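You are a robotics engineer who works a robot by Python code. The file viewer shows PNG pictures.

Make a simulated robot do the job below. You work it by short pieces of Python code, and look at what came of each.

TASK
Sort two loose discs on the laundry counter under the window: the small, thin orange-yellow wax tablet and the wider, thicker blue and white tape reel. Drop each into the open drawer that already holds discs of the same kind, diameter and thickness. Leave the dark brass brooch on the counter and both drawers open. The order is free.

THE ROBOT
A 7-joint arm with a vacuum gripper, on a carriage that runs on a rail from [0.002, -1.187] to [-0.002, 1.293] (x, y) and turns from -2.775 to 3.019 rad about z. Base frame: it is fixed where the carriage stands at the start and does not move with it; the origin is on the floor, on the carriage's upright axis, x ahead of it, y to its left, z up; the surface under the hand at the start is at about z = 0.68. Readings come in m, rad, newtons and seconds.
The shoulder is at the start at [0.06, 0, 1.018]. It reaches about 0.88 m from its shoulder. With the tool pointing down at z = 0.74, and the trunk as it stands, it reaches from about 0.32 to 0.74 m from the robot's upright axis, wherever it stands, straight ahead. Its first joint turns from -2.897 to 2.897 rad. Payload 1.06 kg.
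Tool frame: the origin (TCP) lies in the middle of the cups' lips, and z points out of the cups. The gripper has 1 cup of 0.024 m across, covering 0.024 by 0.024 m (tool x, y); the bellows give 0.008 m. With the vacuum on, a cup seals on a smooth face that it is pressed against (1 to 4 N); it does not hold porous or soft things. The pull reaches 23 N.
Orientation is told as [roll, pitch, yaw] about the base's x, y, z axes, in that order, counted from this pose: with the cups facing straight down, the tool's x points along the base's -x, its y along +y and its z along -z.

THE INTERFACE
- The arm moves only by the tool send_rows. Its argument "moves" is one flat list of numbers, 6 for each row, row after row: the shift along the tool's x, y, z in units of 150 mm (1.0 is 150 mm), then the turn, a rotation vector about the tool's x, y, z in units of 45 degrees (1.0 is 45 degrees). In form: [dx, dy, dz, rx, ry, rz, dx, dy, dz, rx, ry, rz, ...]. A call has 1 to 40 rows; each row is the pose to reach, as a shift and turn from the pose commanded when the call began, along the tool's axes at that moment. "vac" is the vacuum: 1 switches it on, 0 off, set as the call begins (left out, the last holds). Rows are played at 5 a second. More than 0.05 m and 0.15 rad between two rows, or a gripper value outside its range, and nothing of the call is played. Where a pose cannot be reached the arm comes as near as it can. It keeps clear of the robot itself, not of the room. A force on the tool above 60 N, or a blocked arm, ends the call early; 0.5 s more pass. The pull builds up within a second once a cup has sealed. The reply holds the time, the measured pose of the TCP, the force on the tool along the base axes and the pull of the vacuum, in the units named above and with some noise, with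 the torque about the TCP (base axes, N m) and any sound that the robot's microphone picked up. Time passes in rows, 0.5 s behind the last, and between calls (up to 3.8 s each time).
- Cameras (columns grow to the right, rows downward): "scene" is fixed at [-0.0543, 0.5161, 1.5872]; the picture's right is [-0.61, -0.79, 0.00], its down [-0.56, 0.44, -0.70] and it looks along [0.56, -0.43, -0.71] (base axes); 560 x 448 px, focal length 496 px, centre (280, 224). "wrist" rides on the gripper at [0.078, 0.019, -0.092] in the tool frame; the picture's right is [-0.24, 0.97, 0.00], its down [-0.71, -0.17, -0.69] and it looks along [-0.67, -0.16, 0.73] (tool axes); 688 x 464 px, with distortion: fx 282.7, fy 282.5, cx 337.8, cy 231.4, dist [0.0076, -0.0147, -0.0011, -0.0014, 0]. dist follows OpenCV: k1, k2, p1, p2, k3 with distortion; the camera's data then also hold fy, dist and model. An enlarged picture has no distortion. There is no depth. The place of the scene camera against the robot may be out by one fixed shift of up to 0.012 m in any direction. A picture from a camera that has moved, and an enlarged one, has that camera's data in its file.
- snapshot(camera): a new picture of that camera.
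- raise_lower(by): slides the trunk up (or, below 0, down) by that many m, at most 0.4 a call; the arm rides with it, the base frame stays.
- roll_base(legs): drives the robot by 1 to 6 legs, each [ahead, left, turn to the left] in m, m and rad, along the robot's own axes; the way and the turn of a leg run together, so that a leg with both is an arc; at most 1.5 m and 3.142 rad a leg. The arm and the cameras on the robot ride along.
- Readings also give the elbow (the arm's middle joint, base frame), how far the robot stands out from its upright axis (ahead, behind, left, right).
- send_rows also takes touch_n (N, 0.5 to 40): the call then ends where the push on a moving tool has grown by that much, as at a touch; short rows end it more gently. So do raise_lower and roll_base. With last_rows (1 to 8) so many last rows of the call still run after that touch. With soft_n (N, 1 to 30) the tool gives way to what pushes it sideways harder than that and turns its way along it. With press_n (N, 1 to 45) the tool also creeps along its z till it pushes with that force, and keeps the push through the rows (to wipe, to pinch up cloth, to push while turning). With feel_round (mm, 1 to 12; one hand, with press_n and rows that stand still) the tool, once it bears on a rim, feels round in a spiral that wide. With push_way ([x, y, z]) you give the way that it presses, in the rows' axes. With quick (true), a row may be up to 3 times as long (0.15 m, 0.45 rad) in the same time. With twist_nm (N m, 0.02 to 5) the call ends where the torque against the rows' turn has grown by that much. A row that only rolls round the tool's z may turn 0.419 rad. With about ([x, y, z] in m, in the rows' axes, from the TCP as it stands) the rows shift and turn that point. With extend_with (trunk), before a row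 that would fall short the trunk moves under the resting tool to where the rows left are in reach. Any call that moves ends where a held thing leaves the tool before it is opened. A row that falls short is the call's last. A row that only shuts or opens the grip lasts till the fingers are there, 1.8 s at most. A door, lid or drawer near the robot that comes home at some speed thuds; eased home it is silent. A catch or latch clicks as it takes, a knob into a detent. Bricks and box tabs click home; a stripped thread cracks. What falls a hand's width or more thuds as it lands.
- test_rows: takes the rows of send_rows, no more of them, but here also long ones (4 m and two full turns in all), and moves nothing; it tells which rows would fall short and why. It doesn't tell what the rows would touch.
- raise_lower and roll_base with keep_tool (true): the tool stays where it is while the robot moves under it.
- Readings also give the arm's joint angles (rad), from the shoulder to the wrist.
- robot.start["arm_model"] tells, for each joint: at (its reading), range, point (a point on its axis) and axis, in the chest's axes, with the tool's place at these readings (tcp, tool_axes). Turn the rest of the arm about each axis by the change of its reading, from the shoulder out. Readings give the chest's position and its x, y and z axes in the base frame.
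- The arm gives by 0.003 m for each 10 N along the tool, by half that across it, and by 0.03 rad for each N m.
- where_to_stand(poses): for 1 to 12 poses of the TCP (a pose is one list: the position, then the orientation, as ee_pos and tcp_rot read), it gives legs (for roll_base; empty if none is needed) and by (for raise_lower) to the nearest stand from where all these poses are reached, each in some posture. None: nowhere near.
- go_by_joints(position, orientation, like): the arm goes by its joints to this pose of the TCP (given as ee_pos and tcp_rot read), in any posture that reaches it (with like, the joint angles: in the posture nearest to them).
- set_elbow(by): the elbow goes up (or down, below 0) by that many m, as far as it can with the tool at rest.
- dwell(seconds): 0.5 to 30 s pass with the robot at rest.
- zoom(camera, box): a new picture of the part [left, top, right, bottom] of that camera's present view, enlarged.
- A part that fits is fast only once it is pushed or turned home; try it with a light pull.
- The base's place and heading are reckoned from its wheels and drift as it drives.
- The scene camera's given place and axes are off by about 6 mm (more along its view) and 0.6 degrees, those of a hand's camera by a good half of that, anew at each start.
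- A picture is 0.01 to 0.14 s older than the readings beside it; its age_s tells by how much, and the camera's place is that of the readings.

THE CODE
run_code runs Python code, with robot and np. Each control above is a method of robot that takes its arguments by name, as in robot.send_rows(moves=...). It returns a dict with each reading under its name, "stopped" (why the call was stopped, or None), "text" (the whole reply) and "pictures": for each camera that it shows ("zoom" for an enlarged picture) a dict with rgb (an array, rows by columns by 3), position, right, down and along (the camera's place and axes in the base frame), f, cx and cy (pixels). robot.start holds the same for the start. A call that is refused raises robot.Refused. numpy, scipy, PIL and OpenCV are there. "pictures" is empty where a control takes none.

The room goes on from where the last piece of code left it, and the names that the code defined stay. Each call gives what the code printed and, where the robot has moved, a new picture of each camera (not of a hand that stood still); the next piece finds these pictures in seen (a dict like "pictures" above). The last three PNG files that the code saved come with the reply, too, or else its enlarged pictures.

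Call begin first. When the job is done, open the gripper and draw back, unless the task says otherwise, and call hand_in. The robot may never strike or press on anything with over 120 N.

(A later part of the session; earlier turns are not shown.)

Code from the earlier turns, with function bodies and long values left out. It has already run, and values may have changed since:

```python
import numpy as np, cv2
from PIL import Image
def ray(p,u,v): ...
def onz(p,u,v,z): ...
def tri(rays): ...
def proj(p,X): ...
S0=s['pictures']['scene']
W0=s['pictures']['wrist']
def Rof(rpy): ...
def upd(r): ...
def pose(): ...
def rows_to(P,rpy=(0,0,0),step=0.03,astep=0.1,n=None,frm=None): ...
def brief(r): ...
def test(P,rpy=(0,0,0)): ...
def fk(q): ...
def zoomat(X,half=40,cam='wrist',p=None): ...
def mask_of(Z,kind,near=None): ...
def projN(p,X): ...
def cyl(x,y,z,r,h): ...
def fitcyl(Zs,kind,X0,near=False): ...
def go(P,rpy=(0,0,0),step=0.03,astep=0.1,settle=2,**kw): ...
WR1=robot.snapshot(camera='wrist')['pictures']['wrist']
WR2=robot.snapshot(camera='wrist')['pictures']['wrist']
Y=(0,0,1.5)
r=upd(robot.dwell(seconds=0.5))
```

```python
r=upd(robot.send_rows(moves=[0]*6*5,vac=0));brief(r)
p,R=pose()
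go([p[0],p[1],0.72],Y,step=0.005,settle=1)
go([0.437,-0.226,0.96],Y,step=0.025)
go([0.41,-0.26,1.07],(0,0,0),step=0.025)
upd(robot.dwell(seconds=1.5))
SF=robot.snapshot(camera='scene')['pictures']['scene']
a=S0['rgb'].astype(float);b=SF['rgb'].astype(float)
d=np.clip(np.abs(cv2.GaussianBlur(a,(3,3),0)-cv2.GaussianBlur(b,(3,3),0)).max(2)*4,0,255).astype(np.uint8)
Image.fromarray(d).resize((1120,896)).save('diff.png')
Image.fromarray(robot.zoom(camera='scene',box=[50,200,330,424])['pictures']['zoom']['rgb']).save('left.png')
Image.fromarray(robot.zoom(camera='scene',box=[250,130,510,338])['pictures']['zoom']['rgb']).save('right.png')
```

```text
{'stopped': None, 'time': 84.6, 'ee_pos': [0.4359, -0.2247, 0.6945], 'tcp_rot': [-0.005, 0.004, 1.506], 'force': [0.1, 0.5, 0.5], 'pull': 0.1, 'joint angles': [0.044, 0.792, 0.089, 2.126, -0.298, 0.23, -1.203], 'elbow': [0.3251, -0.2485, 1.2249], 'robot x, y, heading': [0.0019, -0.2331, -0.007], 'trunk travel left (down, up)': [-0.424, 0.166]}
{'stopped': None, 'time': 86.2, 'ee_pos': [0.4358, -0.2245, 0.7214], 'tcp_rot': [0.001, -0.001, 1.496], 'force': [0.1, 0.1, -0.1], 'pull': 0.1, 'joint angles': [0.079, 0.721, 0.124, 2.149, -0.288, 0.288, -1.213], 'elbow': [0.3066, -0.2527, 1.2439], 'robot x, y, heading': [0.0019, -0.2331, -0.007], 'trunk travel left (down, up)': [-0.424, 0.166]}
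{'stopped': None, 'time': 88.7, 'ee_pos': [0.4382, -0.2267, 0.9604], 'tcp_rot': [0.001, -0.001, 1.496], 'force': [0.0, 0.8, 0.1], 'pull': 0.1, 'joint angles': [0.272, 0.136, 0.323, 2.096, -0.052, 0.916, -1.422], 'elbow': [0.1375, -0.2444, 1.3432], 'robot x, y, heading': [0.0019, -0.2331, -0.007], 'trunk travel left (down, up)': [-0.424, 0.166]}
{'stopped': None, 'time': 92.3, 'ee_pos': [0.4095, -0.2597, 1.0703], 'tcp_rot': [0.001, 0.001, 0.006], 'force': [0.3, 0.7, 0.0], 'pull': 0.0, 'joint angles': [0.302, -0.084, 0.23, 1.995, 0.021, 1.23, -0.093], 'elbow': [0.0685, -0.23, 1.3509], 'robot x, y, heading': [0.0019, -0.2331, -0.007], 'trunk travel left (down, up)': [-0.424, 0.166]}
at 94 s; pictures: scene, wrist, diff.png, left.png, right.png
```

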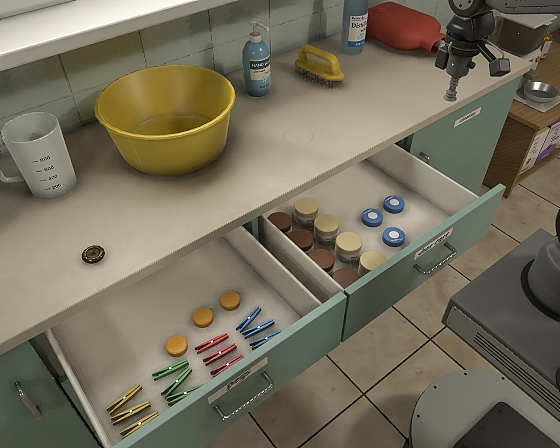

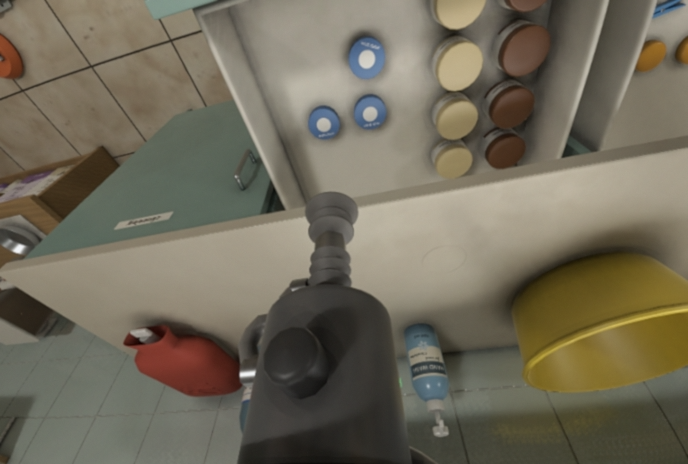

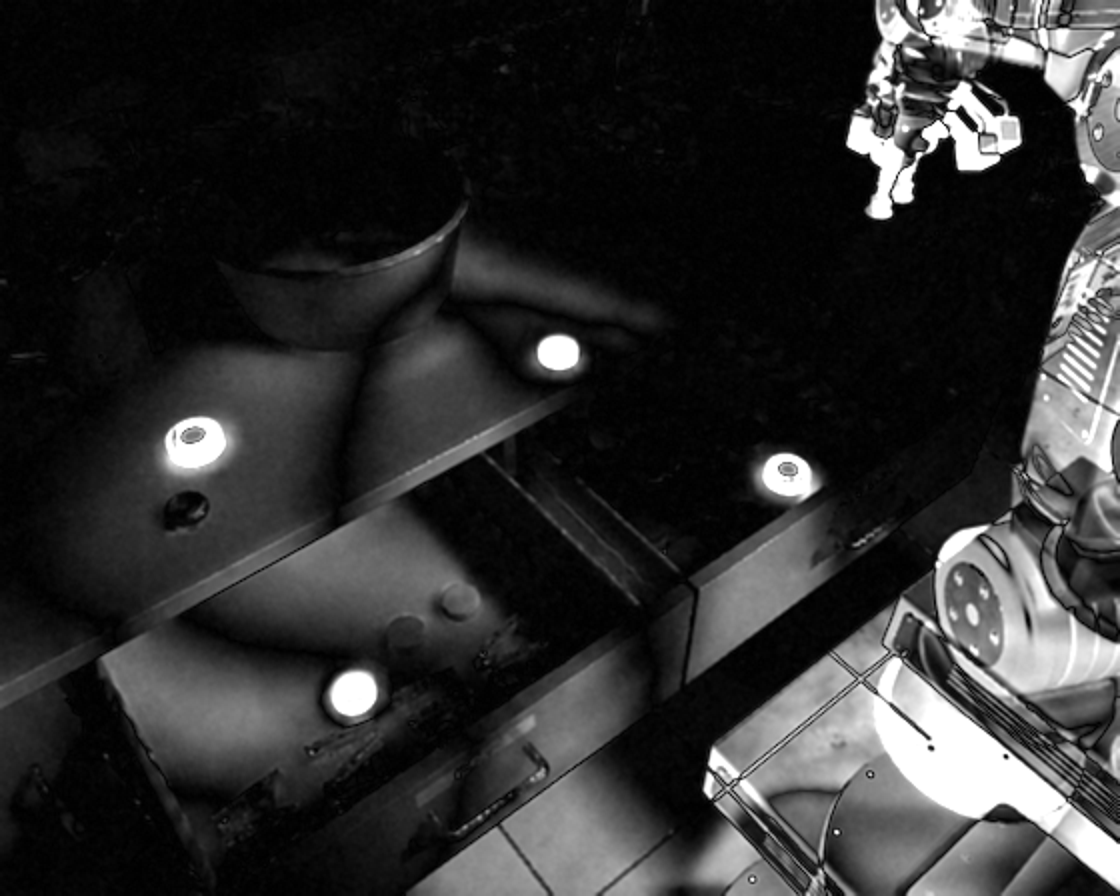

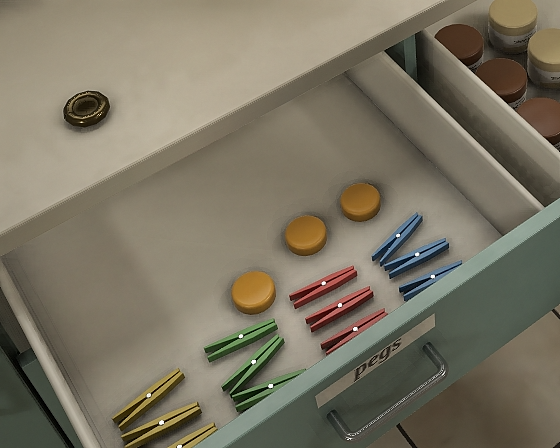

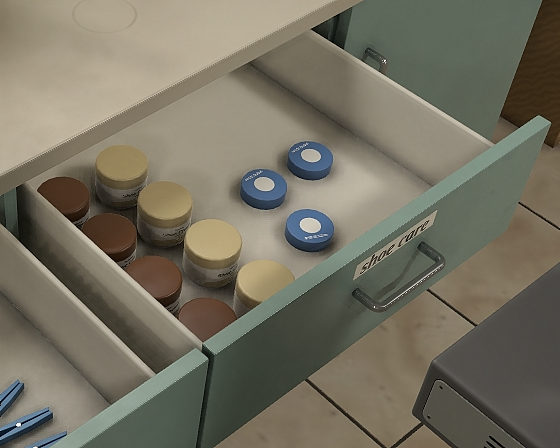

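Request:
hand_in()

```text
Handed in.
```

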